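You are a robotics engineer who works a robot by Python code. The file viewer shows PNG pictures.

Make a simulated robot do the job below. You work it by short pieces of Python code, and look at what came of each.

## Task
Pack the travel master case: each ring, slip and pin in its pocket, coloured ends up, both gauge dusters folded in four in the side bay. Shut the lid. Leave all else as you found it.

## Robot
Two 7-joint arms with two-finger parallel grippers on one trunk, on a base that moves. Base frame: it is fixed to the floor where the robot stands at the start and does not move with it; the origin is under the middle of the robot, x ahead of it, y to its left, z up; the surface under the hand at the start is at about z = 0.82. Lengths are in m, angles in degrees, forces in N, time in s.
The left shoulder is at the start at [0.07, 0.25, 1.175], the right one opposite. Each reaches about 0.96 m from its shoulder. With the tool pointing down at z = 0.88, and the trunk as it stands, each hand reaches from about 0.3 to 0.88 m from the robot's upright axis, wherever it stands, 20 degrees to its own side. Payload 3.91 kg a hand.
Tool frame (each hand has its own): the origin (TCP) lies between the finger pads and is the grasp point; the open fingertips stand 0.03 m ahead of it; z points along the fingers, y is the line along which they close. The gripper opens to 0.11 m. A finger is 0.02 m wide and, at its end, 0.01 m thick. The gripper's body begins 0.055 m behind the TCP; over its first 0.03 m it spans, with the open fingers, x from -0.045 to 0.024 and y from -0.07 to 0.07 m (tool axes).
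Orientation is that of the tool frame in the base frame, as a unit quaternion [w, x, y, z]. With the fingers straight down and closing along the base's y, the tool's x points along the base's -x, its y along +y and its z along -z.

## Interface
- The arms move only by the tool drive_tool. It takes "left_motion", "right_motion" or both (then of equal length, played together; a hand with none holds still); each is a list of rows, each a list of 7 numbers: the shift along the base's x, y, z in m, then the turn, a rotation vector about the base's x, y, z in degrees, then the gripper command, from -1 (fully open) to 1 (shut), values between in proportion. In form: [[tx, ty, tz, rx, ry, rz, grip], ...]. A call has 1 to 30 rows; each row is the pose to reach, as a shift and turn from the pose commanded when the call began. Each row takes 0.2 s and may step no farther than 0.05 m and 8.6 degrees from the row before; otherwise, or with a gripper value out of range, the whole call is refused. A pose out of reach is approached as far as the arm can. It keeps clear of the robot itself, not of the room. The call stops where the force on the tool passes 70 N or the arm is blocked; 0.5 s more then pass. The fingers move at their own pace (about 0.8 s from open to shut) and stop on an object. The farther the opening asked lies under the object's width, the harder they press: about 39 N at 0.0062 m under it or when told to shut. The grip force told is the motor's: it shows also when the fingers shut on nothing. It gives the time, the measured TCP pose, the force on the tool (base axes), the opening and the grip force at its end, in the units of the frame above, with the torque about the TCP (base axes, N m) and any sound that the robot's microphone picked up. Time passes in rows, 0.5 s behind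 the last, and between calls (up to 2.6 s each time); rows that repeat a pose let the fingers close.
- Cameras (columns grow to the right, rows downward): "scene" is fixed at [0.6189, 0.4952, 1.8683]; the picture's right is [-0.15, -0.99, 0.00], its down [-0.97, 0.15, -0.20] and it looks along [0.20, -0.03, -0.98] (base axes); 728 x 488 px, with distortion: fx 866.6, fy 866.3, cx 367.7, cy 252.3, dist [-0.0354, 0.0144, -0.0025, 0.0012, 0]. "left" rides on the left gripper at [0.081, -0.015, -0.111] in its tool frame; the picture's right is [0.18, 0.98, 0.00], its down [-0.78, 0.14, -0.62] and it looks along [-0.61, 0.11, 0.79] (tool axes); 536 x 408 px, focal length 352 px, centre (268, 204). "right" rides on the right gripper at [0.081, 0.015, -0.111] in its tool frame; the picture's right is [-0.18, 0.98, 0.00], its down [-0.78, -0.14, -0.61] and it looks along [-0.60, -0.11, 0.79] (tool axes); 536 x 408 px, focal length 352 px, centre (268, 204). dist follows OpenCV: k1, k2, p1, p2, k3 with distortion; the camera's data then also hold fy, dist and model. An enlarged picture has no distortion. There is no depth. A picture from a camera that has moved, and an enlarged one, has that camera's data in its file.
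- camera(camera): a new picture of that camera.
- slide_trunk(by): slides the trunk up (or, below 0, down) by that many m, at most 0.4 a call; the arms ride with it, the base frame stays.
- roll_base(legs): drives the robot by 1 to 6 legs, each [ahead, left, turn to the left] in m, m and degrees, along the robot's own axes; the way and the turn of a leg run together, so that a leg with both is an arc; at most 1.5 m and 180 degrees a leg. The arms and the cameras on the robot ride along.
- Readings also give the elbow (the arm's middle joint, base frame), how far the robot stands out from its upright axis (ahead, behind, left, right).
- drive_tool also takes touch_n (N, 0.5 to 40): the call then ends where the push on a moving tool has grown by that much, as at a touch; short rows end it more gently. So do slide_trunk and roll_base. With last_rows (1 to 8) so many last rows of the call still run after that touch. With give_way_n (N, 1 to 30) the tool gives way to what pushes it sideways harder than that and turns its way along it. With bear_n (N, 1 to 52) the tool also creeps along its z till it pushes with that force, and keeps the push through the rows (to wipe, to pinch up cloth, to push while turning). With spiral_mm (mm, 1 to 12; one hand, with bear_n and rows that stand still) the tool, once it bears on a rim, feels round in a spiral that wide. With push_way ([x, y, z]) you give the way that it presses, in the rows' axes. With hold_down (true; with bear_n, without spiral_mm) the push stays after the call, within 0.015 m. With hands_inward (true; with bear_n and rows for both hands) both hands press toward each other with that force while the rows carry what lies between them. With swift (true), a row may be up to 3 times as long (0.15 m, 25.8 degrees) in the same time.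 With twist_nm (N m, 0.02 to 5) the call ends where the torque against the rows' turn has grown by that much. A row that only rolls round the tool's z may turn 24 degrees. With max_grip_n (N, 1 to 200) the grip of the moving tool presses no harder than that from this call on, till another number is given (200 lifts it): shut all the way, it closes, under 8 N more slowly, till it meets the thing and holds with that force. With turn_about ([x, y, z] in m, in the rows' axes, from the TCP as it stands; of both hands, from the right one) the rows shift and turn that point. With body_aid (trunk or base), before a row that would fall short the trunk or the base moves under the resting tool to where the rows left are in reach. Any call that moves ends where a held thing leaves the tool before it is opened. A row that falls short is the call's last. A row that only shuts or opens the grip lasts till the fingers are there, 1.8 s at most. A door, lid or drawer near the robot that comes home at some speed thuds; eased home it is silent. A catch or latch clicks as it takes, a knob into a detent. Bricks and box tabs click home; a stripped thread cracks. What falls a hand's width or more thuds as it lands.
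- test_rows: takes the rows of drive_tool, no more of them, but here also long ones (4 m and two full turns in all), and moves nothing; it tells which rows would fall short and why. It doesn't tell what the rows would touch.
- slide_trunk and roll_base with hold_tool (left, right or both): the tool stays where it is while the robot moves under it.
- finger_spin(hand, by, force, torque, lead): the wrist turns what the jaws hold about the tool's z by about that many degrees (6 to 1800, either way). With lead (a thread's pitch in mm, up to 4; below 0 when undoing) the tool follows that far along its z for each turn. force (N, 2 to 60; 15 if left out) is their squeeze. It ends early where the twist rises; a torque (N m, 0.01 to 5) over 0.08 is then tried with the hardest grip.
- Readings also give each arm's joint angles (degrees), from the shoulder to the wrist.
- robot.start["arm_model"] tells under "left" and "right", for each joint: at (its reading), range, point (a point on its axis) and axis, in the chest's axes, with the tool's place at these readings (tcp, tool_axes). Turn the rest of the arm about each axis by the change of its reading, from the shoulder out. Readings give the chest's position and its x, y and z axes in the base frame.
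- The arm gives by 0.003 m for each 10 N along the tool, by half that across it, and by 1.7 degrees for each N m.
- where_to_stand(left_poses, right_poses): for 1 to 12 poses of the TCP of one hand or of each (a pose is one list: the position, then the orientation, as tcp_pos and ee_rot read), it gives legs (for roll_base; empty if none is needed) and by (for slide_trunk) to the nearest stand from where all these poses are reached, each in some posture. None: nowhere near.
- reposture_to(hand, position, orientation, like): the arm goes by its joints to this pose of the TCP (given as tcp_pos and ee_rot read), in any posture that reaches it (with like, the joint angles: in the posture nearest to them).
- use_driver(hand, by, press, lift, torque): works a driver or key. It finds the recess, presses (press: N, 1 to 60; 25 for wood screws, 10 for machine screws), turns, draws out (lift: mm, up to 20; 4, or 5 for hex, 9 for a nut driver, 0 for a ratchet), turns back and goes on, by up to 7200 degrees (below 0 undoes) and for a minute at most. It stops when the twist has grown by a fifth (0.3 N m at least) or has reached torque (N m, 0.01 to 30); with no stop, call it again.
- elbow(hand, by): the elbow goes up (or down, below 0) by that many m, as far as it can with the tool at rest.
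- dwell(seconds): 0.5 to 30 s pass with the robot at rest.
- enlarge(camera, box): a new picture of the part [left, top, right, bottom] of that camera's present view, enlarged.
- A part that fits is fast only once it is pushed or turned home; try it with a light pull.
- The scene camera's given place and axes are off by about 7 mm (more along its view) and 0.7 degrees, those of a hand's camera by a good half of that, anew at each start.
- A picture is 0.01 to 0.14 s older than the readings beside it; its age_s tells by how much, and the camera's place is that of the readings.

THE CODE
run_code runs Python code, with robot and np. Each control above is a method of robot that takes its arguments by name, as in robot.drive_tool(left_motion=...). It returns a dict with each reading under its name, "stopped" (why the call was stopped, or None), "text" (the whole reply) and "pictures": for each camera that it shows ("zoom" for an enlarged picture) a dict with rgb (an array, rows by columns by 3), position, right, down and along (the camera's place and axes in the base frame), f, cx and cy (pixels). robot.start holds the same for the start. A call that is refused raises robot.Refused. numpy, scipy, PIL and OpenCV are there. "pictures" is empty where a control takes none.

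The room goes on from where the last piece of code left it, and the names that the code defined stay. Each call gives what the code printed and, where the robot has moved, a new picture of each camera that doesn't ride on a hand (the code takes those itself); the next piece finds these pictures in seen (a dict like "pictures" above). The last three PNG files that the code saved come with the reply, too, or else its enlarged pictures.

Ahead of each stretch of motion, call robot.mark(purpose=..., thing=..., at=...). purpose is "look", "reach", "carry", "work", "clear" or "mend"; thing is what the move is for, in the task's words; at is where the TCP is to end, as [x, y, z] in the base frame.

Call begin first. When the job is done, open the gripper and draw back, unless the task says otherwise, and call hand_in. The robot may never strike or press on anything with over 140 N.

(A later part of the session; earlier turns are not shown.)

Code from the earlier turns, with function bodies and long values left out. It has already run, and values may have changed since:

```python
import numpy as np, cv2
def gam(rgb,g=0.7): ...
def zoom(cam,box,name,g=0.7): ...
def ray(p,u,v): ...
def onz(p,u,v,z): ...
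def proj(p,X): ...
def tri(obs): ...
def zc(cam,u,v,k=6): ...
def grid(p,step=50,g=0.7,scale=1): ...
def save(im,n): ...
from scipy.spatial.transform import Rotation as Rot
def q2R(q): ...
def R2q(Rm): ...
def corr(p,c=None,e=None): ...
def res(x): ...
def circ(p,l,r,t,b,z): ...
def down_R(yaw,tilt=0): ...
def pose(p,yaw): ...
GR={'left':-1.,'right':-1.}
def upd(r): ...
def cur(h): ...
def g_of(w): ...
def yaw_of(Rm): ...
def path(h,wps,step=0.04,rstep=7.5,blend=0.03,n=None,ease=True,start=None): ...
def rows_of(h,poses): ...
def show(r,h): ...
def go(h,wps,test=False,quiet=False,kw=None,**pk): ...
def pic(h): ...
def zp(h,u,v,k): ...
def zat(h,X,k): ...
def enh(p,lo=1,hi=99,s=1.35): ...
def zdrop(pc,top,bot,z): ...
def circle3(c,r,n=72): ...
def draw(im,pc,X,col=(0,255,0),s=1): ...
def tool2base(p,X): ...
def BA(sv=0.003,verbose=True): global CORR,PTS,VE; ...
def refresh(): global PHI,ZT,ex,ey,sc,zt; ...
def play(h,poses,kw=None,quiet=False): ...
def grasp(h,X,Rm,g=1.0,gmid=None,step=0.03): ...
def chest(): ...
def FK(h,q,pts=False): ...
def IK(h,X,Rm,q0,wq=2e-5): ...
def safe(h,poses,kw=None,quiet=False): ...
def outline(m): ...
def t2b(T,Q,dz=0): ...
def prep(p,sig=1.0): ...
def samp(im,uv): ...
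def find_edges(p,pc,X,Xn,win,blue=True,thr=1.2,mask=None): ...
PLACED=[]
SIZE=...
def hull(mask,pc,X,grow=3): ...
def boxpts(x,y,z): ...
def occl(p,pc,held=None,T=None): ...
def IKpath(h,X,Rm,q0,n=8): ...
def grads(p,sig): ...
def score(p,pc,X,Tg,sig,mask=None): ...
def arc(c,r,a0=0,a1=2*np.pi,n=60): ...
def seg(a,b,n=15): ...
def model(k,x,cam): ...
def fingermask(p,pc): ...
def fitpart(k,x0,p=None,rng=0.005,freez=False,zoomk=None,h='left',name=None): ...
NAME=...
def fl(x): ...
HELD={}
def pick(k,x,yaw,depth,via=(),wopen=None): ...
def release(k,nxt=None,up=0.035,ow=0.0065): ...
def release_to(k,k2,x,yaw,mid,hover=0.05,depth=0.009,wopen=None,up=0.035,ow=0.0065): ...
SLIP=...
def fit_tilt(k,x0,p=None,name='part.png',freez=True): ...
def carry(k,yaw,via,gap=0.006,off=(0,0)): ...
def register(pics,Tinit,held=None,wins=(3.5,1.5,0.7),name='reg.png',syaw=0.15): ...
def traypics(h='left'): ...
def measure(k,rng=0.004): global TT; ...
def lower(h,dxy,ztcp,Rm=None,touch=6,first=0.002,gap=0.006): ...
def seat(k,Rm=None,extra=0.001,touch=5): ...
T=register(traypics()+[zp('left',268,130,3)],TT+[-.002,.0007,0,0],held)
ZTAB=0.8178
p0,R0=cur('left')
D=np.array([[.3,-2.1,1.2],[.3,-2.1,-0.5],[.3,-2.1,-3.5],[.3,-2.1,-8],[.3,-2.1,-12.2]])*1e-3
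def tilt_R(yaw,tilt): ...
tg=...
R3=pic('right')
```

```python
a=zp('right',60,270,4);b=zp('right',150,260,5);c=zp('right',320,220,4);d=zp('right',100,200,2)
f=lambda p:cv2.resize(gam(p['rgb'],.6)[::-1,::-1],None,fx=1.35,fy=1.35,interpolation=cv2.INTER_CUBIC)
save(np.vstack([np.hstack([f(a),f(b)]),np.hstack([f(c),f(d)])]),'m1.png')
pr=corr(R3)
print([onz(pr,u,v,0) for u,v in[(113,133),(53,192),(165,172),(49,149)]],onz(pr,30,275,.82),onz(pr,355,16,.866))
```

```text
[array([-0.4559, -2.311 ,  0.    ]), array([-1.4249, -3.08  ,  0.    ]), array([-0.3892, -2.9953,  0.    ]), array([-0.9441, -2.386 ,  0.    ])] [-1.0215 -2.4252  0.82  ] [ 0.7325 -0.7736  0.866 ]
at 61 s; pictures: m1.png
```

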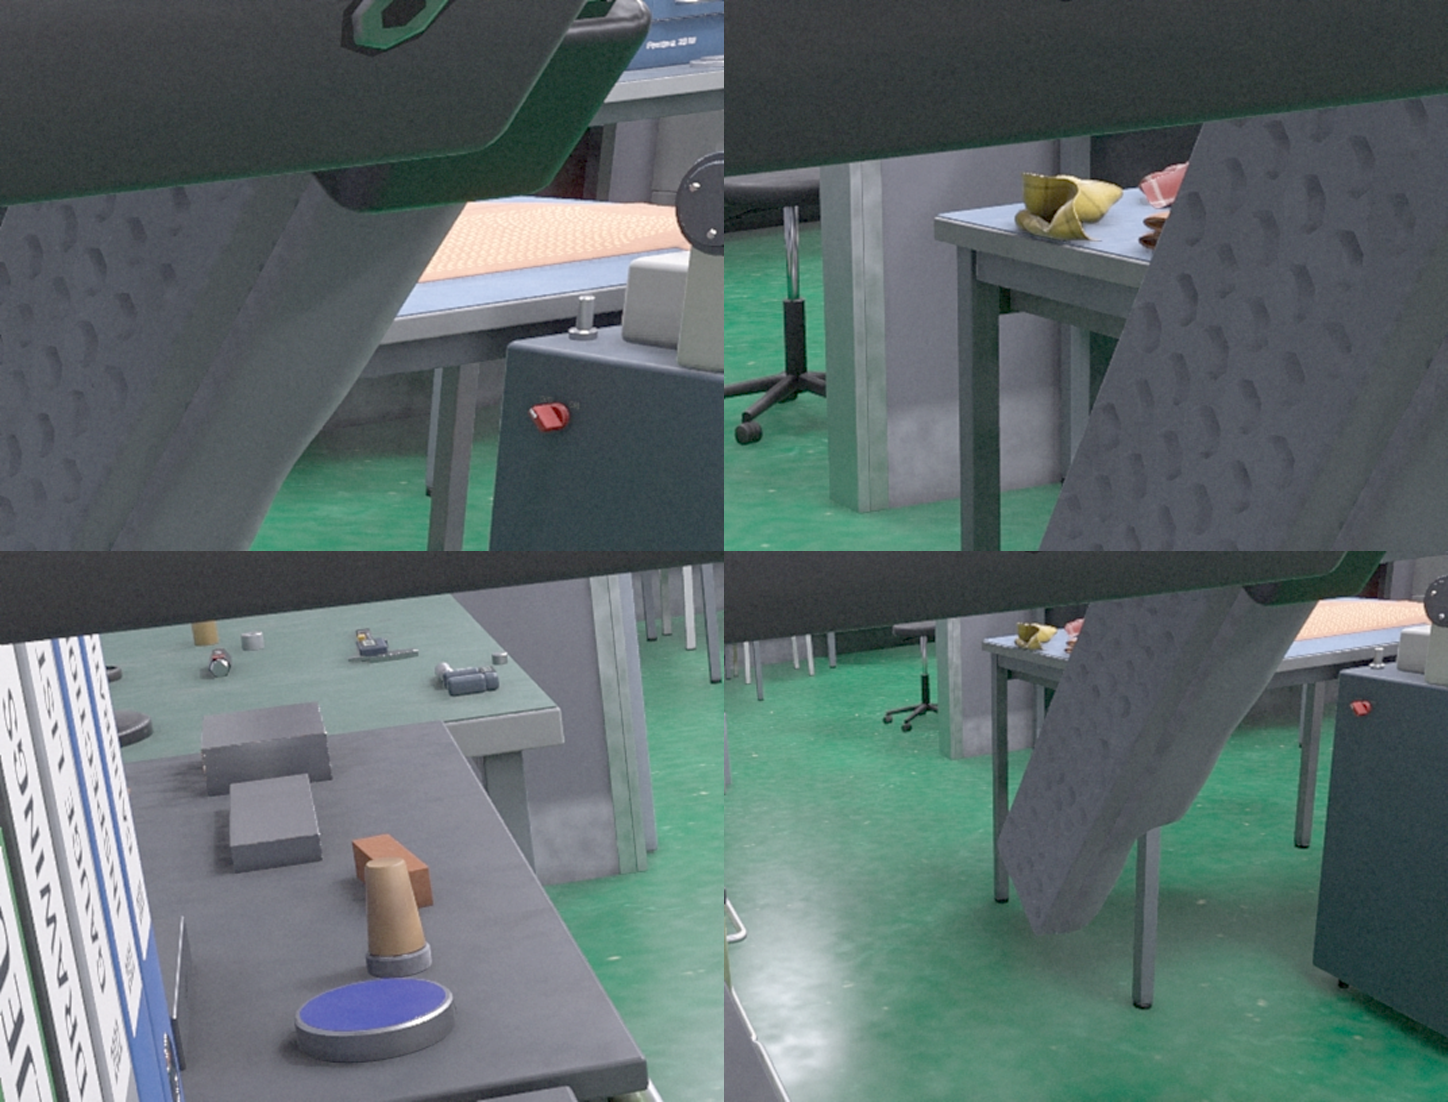

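```python
def unf(x,y): return 536-x/1.35,408-y/1.35
pa,pb,pd=corr(a),corr(b),corr(d)
foot=onz(pd,*unf(1002-724,903-551),0);print('foot',foot)
zs=np.linspace(0.5,1.1,601);uv=proj(pb,np.c_[np.full(601,foot[0]),np.full(601,foot[1]),zs]);tgt_=np.array(unf(975-724,212))
ht=zs[np.argmin(abs(uv[:,1]-tgt_[1]))];print('height',ht)
for n,xy in dict(o_nl=(418,282),o_nr=(690,250),o_fl=(468,202),o_fr=(676,207),o_fm=(530,196),edge1=(395,322),edge2=(625,290)).items(): print(n,onz(pa,*unf(*xy),ht))
for n,xy in dict(tc=(935-724,217),te=(1150-724,258),y1=(1015-724,232),y2=(1122-724,200)).items(): print(n,onz(pb,*unf(*xy),ht))
print([onz(pd,*unf(x-724,y-551),0) for x,y in[(1143,1007),(1303,847)]])
e=zp('right',30,275,6);save(cv2.resize(gam(e['rgb'],.9)[::-1,::-1],None,fx=2,fy=2,interpolation=cv2.INTER_CUBIC),'z.png')
```

```text
foot [-0.3861 -2.9883  0.    ]
height 0.796
o_nl [-0.8726 -2.4542  0.796 ]
o_nr [-1.199 -2.447  0.796]
o_fl [-1.3324 -2.9859  0.796 ]
o_fr [-1.4373 -2.7411  0.796 ]
o_fm [-1.4168 -2.9736  0.796 ]
edge1 [-0.7066 -2.2595  0.796 ]
edge2 [-0.976  -2.2766  0.796 ]
tc [-0.3383 -2.987   0.796 ]
te [-0.3979 -2.5856  0.796 ]
y1 [-0.3633 -2.8245  0.796 ]
y2 [-0.5383 -2.9503  0.796 ]
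[array([-0.4576, -2.3119,  0.    ]), array([-1.4266, -3.0893,  0.    ])]
at 61 s; pictures: z.png
```

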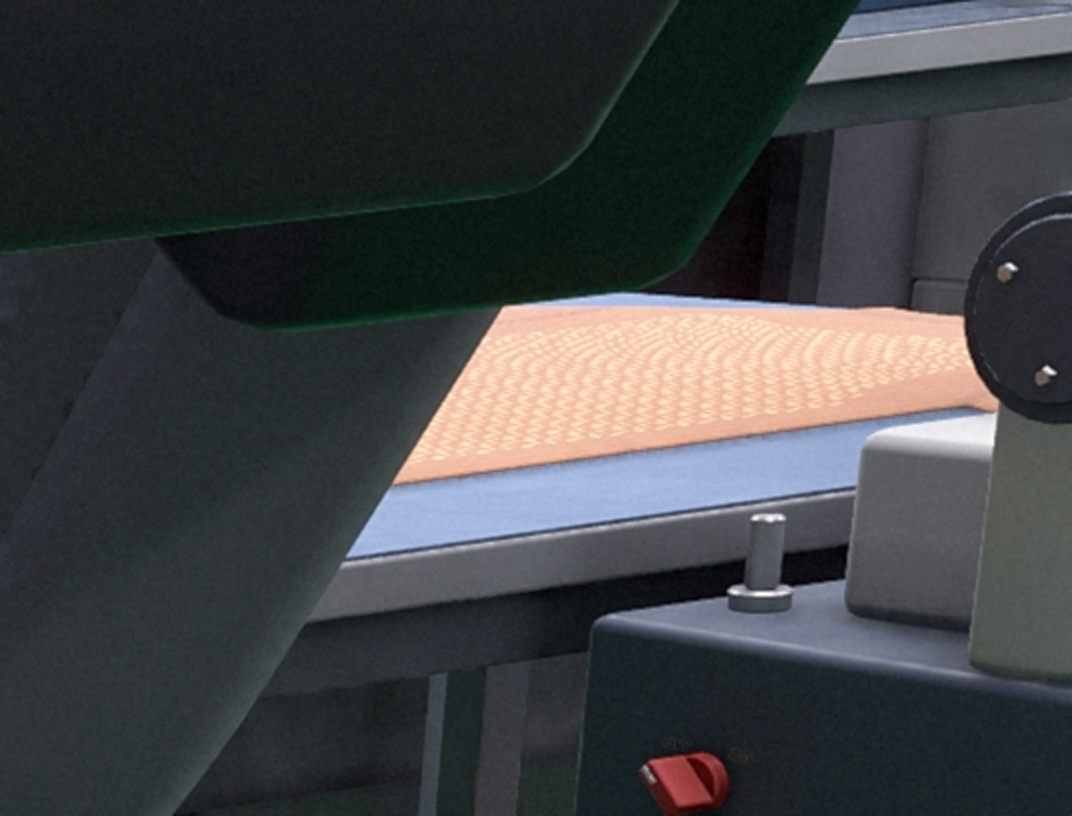

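```python
def release(k,nxt=None,up=0.035,ow=0.0065):
    p0,R0=cur('left');g=g_of(2*SIZE[k][1]+ow);PLACED.append(k)
    robot.mark(purpose='clear',thing=NAME[k],at=fl(p0+[0,0,up]))
    GR['left']=g
    return [(p0,R0,g)],(p0+[0,0,up],R0,g,0.025)
release_to('22','10',SLIP['10'],25.5,[([0.70,0.28,0.95],down_R(75))],hover=0.05,depth=0.022,ow=0.009,wopen=0.034,up=0.04)
x10,im=fitpart('10',SLIP['10'],name='part.png');fitpart('10',x10,freez=True,rng=0)
L5=pic('left');save(grid(L5,scale=2),'l.png')
```

```text
left pos [0.6448 0.0021 0.9153] yaw 25.7 z [-0.002  0.002 -1.   ] F [0.1, 0.1, 0.1] T [-0.01, 0.01, 0.0] w 0.0344 gf 0.1 q [94.3, 7.9, -95.2, 102.4, 93.2, -84.5, 120.0]
  > left joints allow a turn about the tool's z of: [290.0, -50.0]
10 [0.6466 0.0022 0.8588] ang 25.8 from [0.645  0.002  0.8588] score 4.07
10 [0.6463 0.0019 0.8599] ang 25.8 from [0.6466 0.0022 0.8588] score 4.03
at 66 s; pictures: scene, part.png, l.png
```

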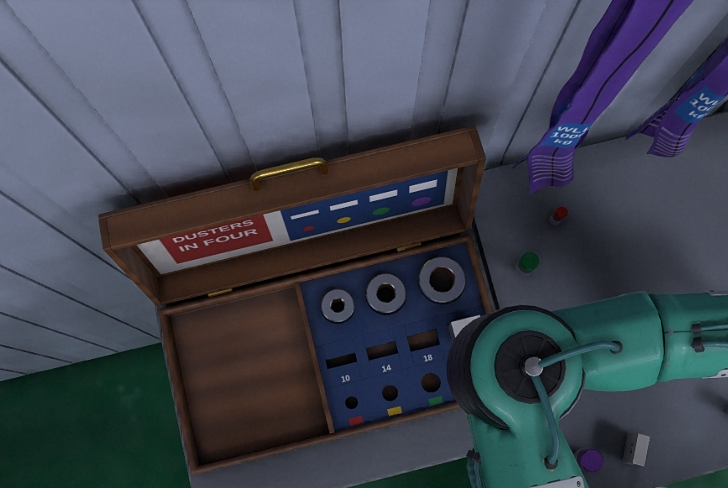

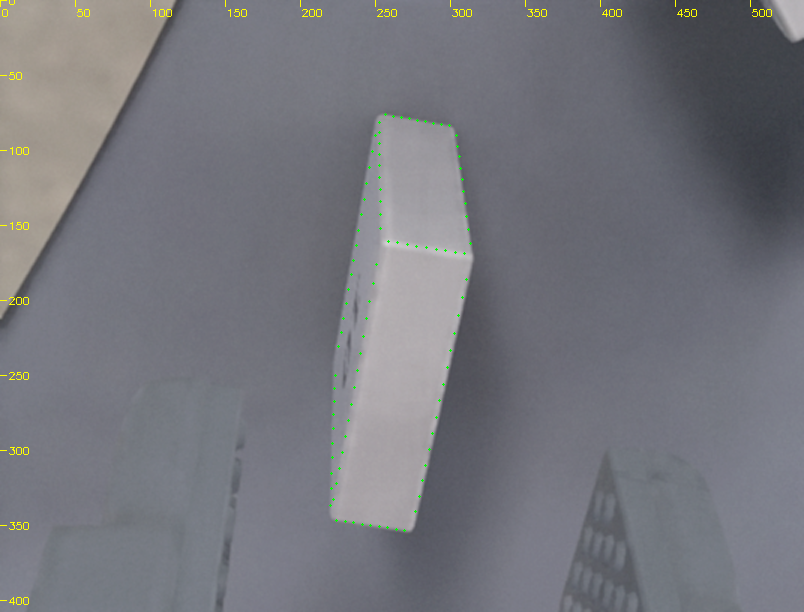

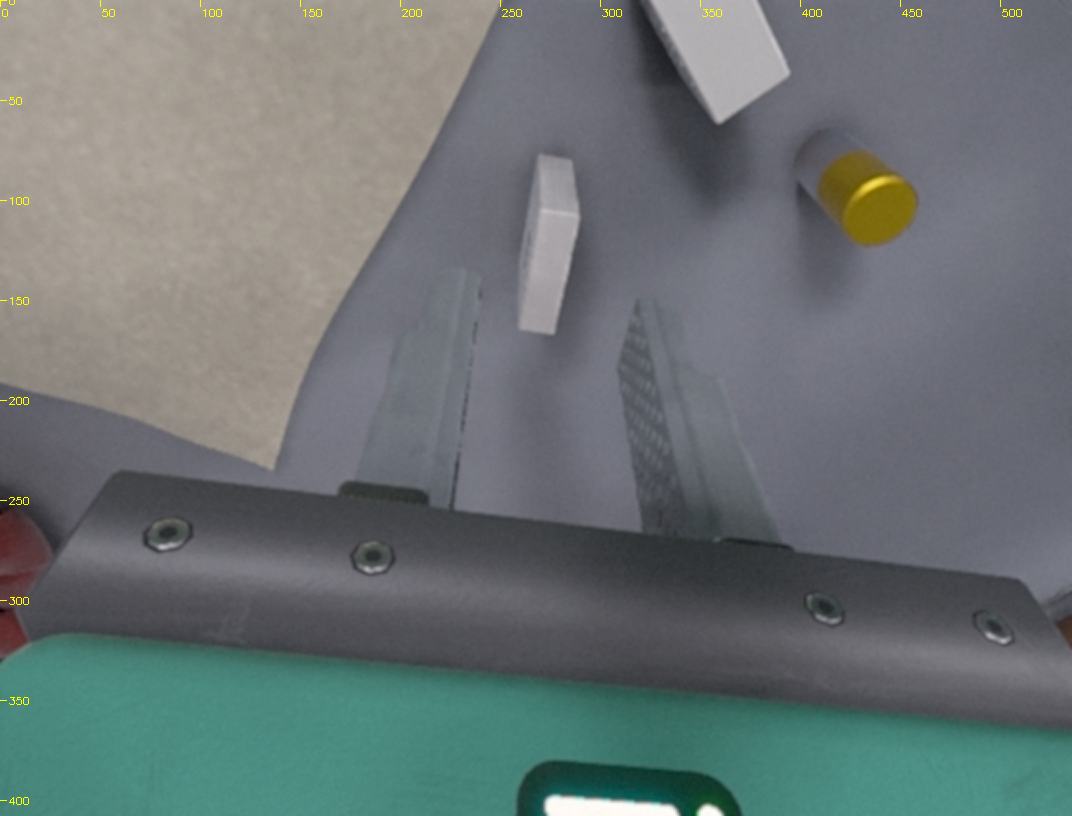

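```python
pick('10',x10,np.degrees(x10[3]),0.022)
carry('10',-83.9,lambda p0,R0,H,Rm:[(p0+[0,0,0.065],R0,1,0.03),(H+[-0.01,-0.07,0.055],down_R(-78),1)],gap=0.007)
measure('10')
```

```text
left pos [0.6469 0.0034 0.8672] yaw 25.7 z [-0.002 -0.002 -1.   ] F [0.0, 0.2, 0.2] T [0.0, 0.03, 0.0] w 0.0091 gf 39.4 q [90.3, 7.9, -98.3, 101.9, 88.4, -81.6, 120.0]
  > left joints allow a turn about the tool's z of: [290.0, -50.0]
left pos [0.7096 0.5202 0.896 ] yaw -83.8 z [-0.007 -0.005 -1.   ] F [0.3, 0.5, -1.1] T [-0.07, 0.04, 0.01] w 0.0091 gf 38.7 q [90.9, 72.6, -94.9, 107.0, 89.4, -86.1, -49.2]
  > left joints allow a turn about the tool's z of: [120.0, -220.0]
10 [0.7094 0.52   0.8876] ang -83.7 from [0.7096 0.5202 0.8876] score 2.35
10 [0.7092 0.5205 0.8891] ang -83.6 from [0.7094 0.52   0.8876] score 2.48
tray [0.7875 0.3849 0.84  ] phi 6.09 n 99 med 0.20 sd mm [0.07 0.09 0.1 ]
pocket [0.7087 0.5186 0.84  ] shift mm [-0.65 -1.41] gap mm 6.6 dyaw -0.16
at 74 s; pictures: scene, reg.png, part.png
```

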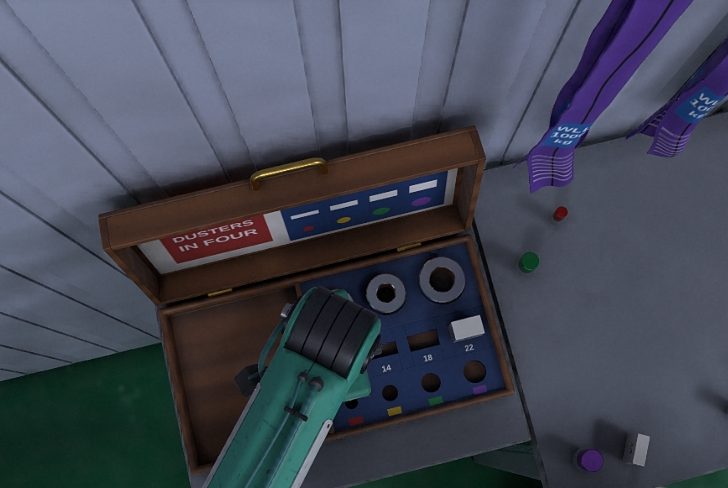

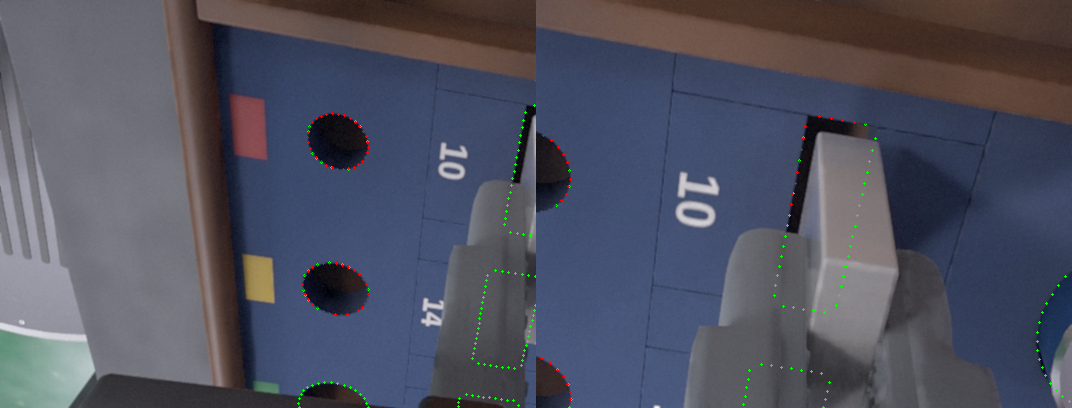

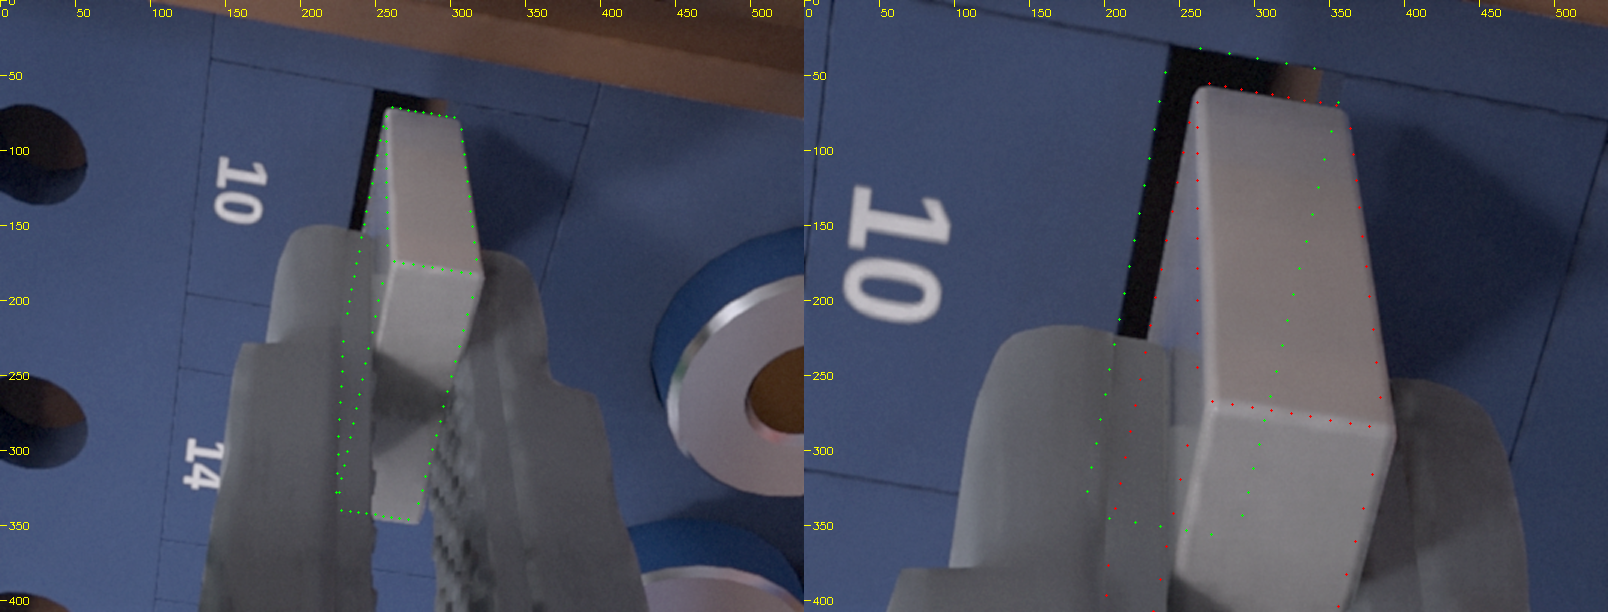

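```python
def approach(k,leave=0.0015):
    p0,R0=cur('left');dz=HELD['gap']-leave;d=HELD['d'];zs=p0[2]-HELD['gap']-0.0112
    robot.mark(purpose='carry',thing=NAME[k],at=fl([*(p0[:2]+d),zs]))
    safe('left',[(p0+[d[0],d[1],-dz*0.5],R0,1),(p0+[d[0],d[1],-dz],R0,1)]);measure(k,rng=0.003)
def seat(k,extra=0.001,touch=5,gain=0.8):
    p0,R0=cur('left');zs=p0[2]-HELD['gap']-0.0112;d=HELD['d']*gain;gap=HELD['gap']
    robot.mark(purpose='carry',thing=NAME[k],at=fl([*(p0[:2]+d),zs]))
    Z=([p0[2]-max(gap-0.001,0)] if np.abs(d).max()>0.0003 or gap>0.003 else [])+list(np.linspace(p0[2]-gap-0.002,zs-extra,3))
    r=safe('left',[(np.array([p0[0]+d[0],p0[1]+d[1],z]),R0,1) for z in Z],kw=dict(touch_n=touch))
    p=cur('left')[0];e=p[2]-zs;print('above the seat by mm %.1f'%(e*1000),'xy err',((p-p0)[:2]-d)*1000);return e<0.0025
approach('10')
if np.abs(HELD['d']).max()<0.0015:
    ok=seat('10');save(grid(zp('left',268,150,3),scale=1.5),'z.png')
```

```text
left pos [0.7094 0.5187 0.8903] yaw -83.8 z [-0.007 -0.005 -1.   ] F [0.1, 0.5, -0.5] T [-0.07, 0.01, 0.01] w 0.0091 gf 39.4 q [90.4, 72.5, -95.1, 107.0, 89.0, -85.5, -49.0]
  > left joints allow a turn about the tool's z of: [120.0, -220.0]
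10 [0.7094 0.5184 0.8819] ang -83.9 from [0.7094 0.5187 0.8819] score 2.27
10 [0.7093 0.5188 0.8833] ang -83.6 from [0.7094 0.5184 0.8819] score 2.40
tray [0.7876 0.3847 0.8395] phi 6.08 n 82 med 0.24 sd mm [0.09 0.14 0.15]
pocket [0.7089 0.5184 0.8395] shift mm [-0.51  0.05] gap mm 1.4 dyaw -0.02
left pos [0.7094 0.5188 0.8774] yaw -83.8 z [-0.007 -0.005 -1.   ] F [0.6, 0.3, 0.0] T [-0.04, 0.02, 0.0] w 0.0091 gf 39.7 q [89.0, 72.4, -95.5, 106.9, 88.1, -84.0, -48.9]
  > left joints allow a turn about the tool's z of: [120.0, -220.0]
above the seat by mm -0.3 xy err [0.4096 0.0634]
at 75 s; pictures: scene, reg.png, part.png, z.png
```

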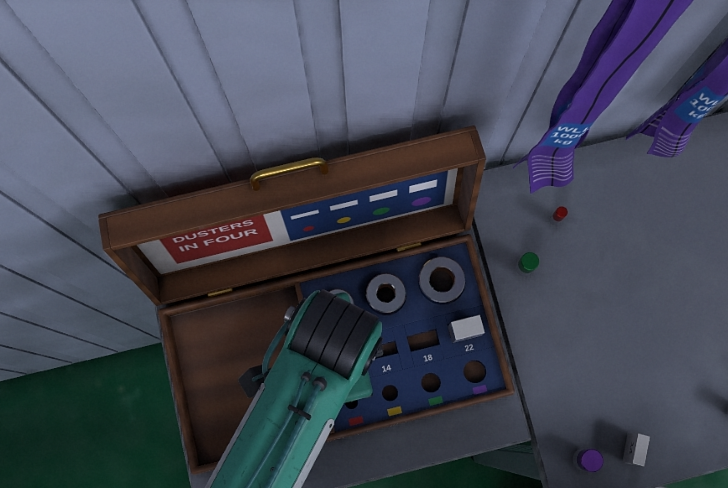

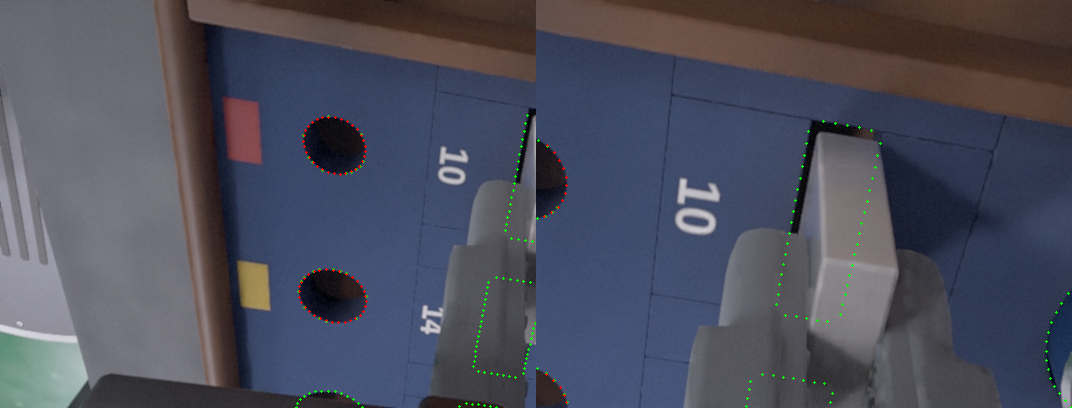

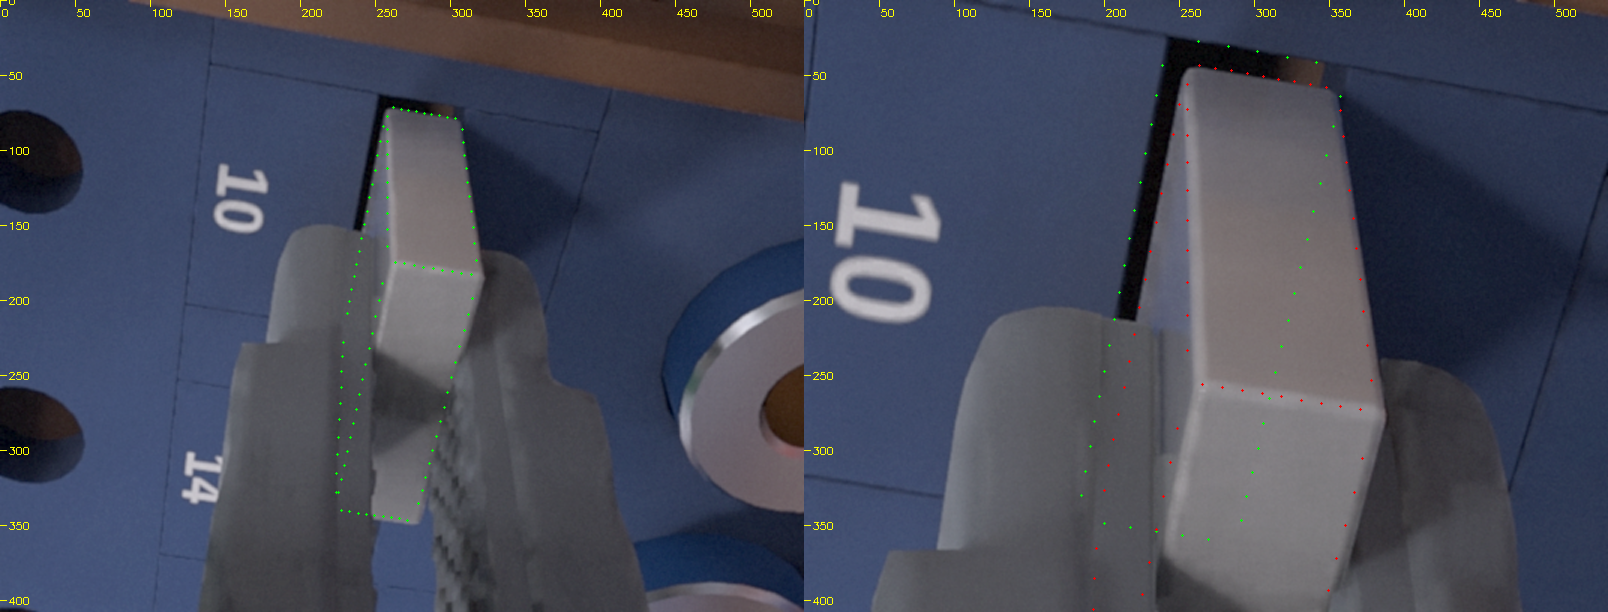

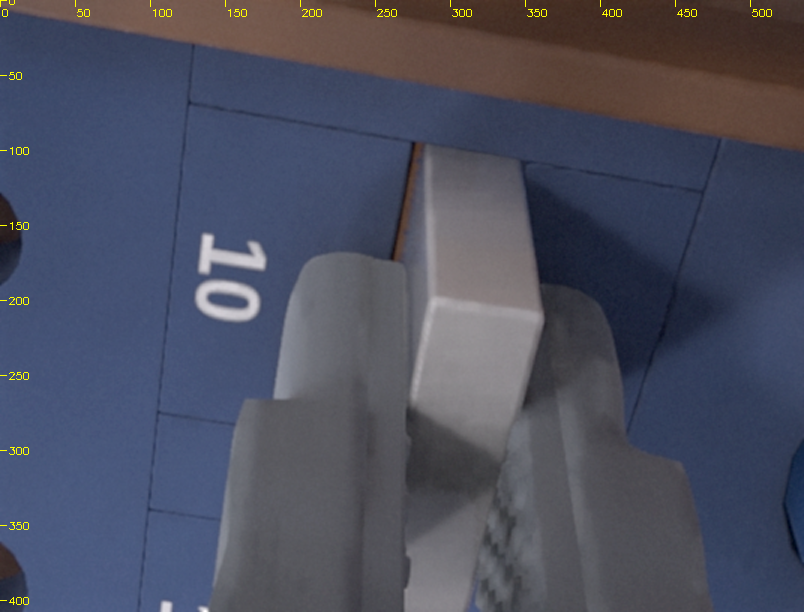

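```python
TT_m84=HELD['T'].copy()
release_to('10','18',SLIP['18'],-109,[([0.68,0.40,0.95],down_R(-89))],hover=0.05,depth=0.022,ow=0.009,wopen=0.040,up=0.04)
x0=SLIP['18'].copy();x0[3]-=np.pi
x18,im=fitpart('18',x0,name='part.png');fitpart('18',x18,freez=True,rng=0)
L6=pic('left');save(grid(L6,scale=2),'l.png')
```

```text
left pos [ 0.5773 -0.0017  0.9169] yaw -109.0 z [ 0.01 -0.   -1.  ] F [0.2, 0.2, 0.1] T [-0.02, 0.03, 0.0] w 0.04 gf 0.0 q [92.8, 6.4, -92.6, 111.8, 91.0, -86.9, -3.3]
  > left joints allow a turn about the tool's z of: [160.0, -180.0]
18 [ 0.5779 -0.0068  0.8588] ang -108.8 from [ 0.578  -0.001   0.8588] score 3.91
18 [ 0.5779 -0.0065  0.8593] ang -108.9 from [ 0.5779 -0.0068  0.8588] score 3.97
at 80 s; pictures: scene, part.png, l.png
```

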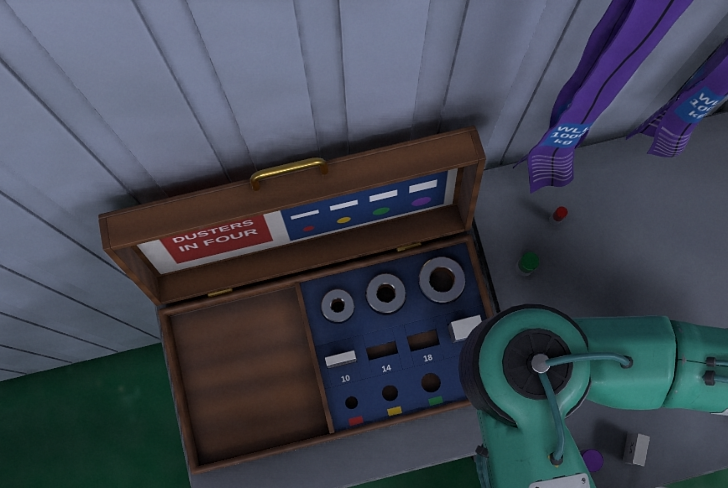

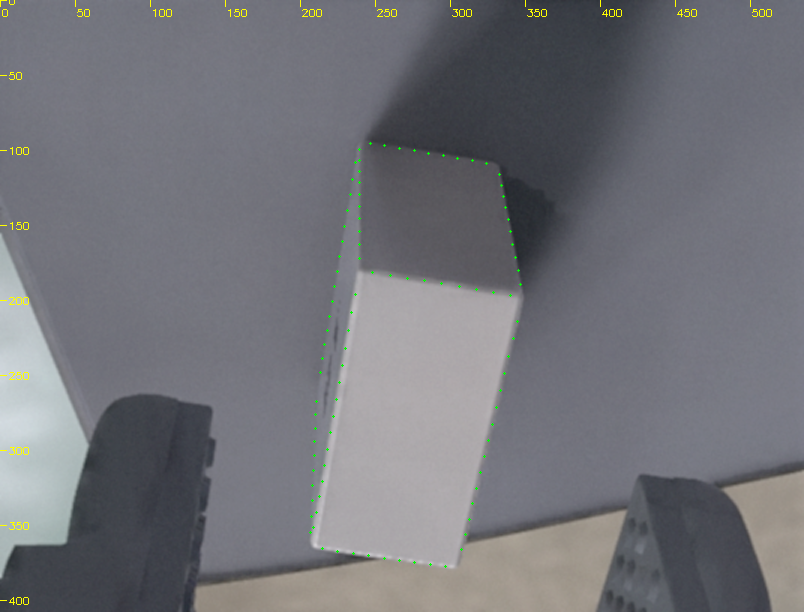

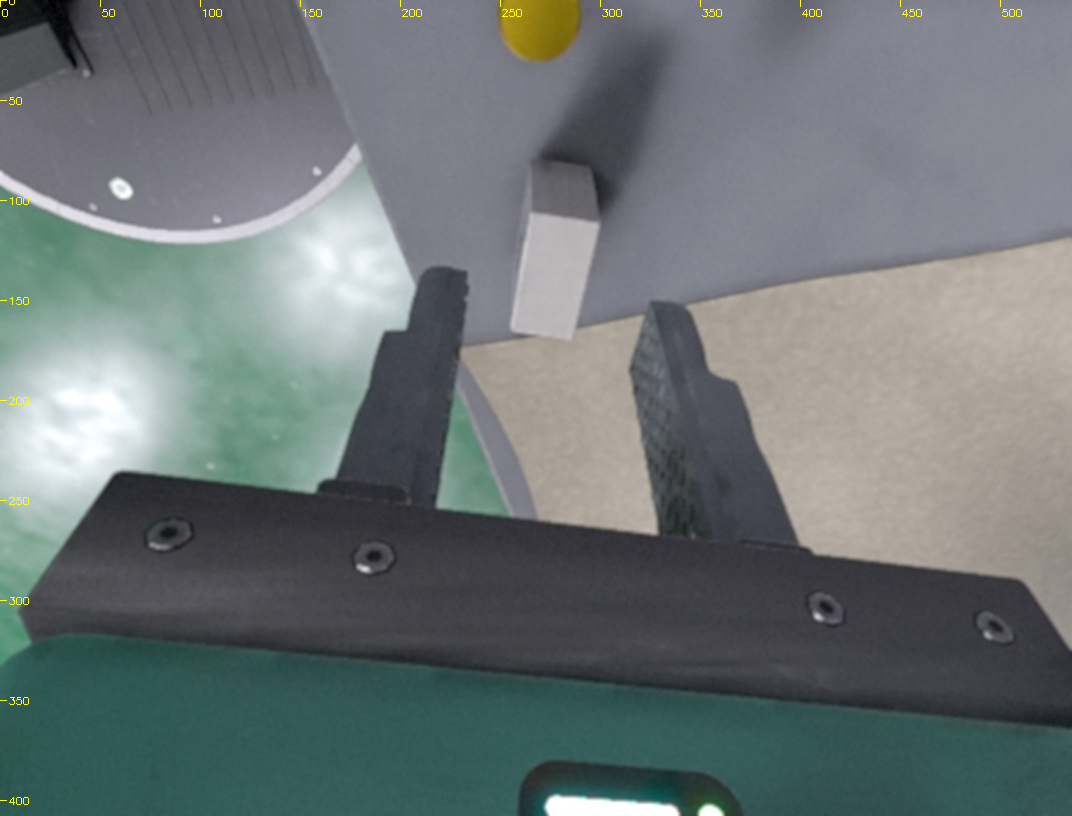

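```python
pick('18',x18,np.degrees(x18[3]),0.022)
L7=pic('left')
e1=zat('left',np.array([0.66,-0.04,0.818]),6);e2=zat('left',np.array([0.535,-0.06,0.818]),6);e3=zat('left',np.array([0.70,-0.04,0.818]),6)
save(np.vstack([np.hstack([enh(e1),enh(e2)]),np.hstack([enh(e3),enh(L7)])]),'edge.png')
TT=TT_m84.copy()
carry('18',-83.9,lambda p0,R0,H,Rm:[(p0+[0,0,0.07],R0,1,0.03),(H+[-0.02,-0.07,0.06],down_R(-86),1)],gap=0.007)
measure('18')
```

```text
left pos [ 0.5785 -0.0062  0.8659] yaw -109.0 z [-0.003  0.005 -1.   ] F [0.4, 0.2, 0.6] T [-0.03, 0.04, 0.0] w 0.0176 gf 39.0 q [87.6, 5.4, -97.5, 109.8, 85.1, -83.7, -3.8]
  > left joints allow a turn about the tool's z of: [160.0, -180.0]
left pos [0.7191 0.4175 0.8959] yaw -83.9 z [-0.003 -0.006 -1.   ] F [0.3, 0.1, -1.4] T [-0.01, 0.04, -0.01] w 0.0176 gf 38.6 q [89.4, 62.2, -94.4, 110.6, 88.2, -85.2, -35.2]
  > left joints allow a turn about the tool's z of: [130.0, -200.0]
18 [0.7195 0.4173 0.8888] ang -83.4 from [0.7191 0.4175 0.8888] score 2.68
18 [0.7192 0.4178 0.8899] ang -84.0 from [0.7195 0.4173 0.8888] score 2.85
tray [0.788  0.3847 0.8398] phi 6.17 n 121 med 0.24 sd mm [0.02 0.05 0.07]
pocket [0.72   0.4177 0.8398] shift mm [0.47 0.39] gap mm 8.0 dyaw -0.41
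at 86 s; pictures: scene, edge.png, reg.png, part.png
```

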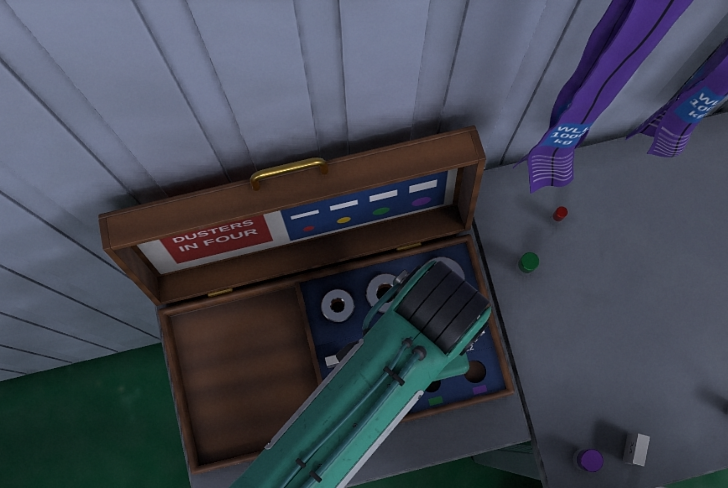

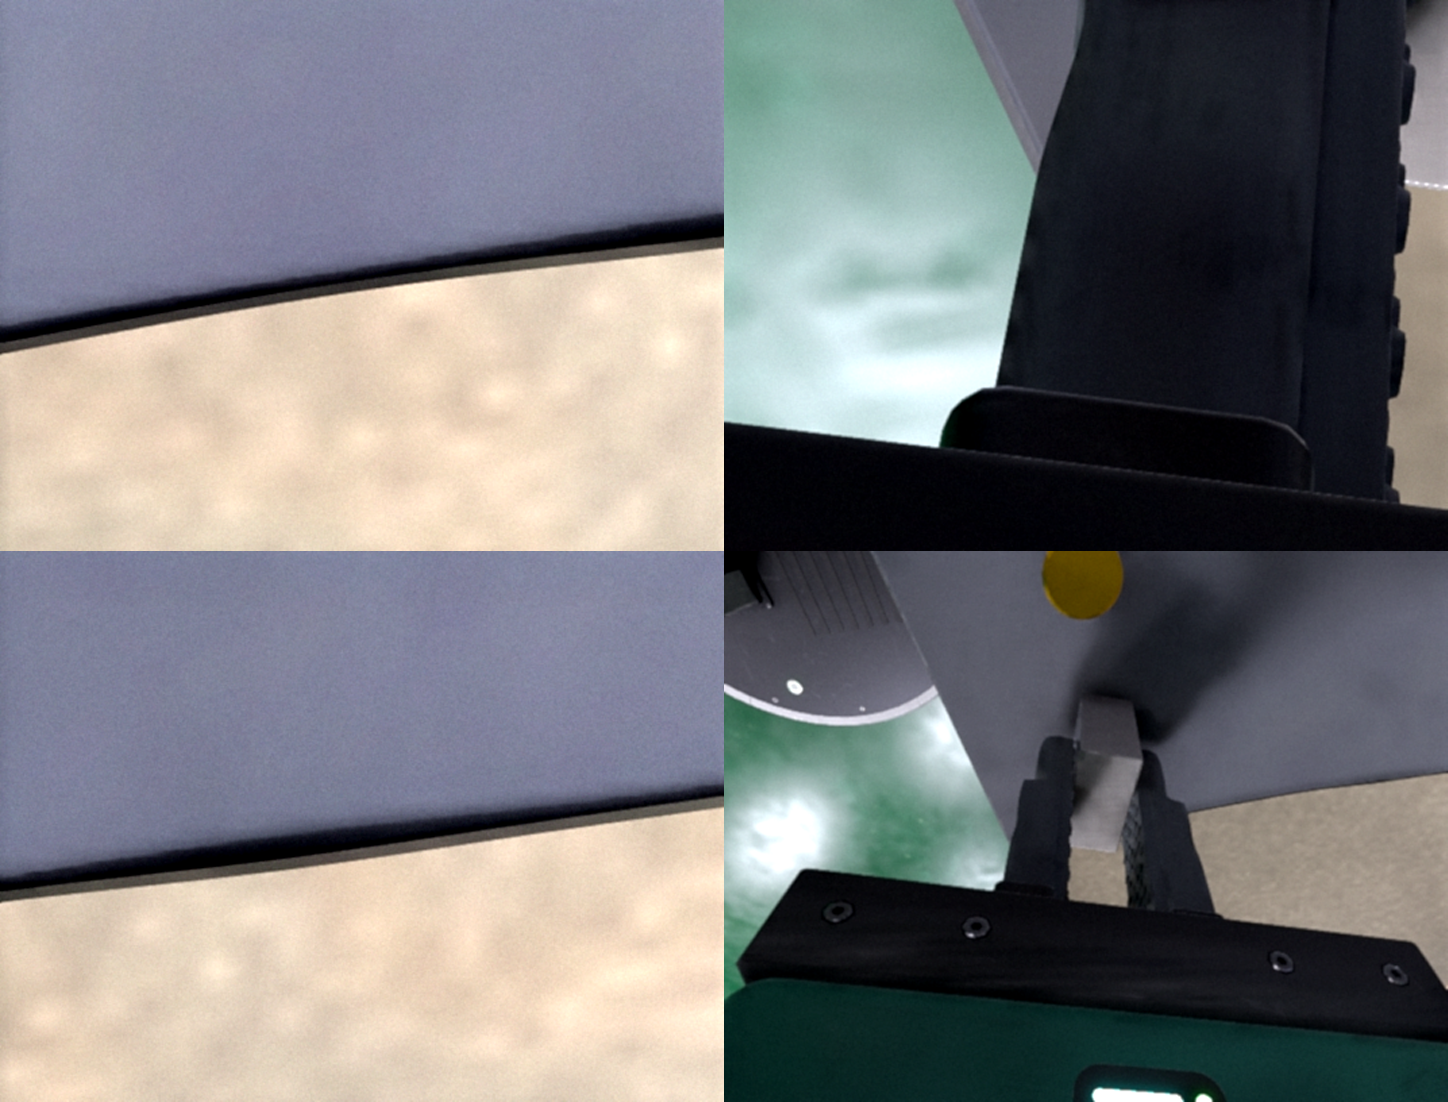

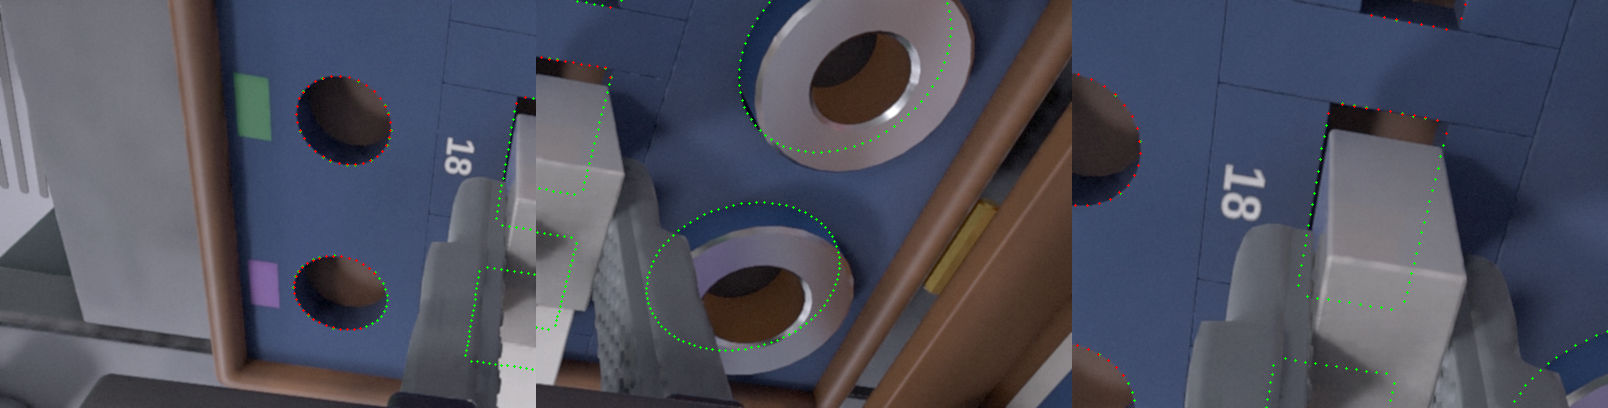

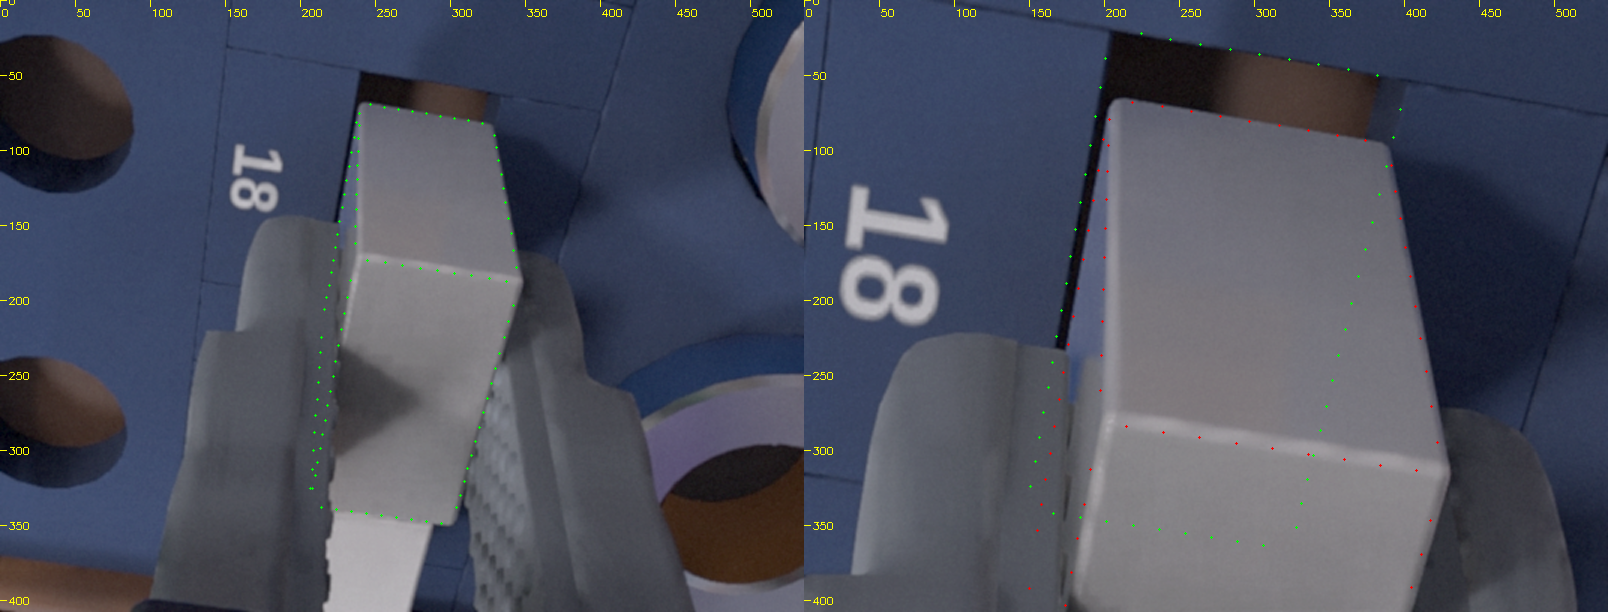

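```python
ok=seat('18')
if ok:
    TT=HELD['T'].copy()
    release_to('18','14',SLIP['14'],-22,[([0.68,0.36,0.95],down_R(-70))],hover=0.05,depth=0.022,ow=0.009,wopen=0.034,up=0.04)
    x14,im=fitpart('14',SLIP['14'],name='part.png');fitpart('14',x14,freez=True,rng=0)
    L8=pic('left');save(grid(L8,scale=2),'l.png')
```

```text
left pos [0.7193 0.4179 0.8762] yaw -83.9 z [-0.001 -0.004 -1.   ] F [0.1, -0.1, 0.4] T [-0.07, -0.01, 0.0] w 0.0176 gf 39.1 q [87.4, 62.1, -95.0, 110.2, 86.5, -83.4, -35.3]
  > left joints allow a turn about the tool's z of: [130.0, -200.0]
above the seat by mm -0.5 xy err [-0.1775  0.0906]
left pos [0.5606 0.1921 0.915 ] yaw -22.3 z [-0.001  0.004 -1.   ] F [0.5, 0.2, 0.6] T [-0.03, 0.06, 0.01] w 0.0336 gf 0.0 q [91.0, 36.8, -93.8, 133.9, 88.3, -87.4, 75.2]
  > left joints allow a turn about the tool's z of: [240.0, -90.0]
14 [0.5601 0.1899 0.8588] ang -21.9 from [0.56   0.1915 0.8588] score 3.99
14 [0.5597 0.19   0.8599] ang -21.8 from [0.5601 0.1899 0.8588] score 3.95
at 92 s; pictures: scene, part.png, l.png
```

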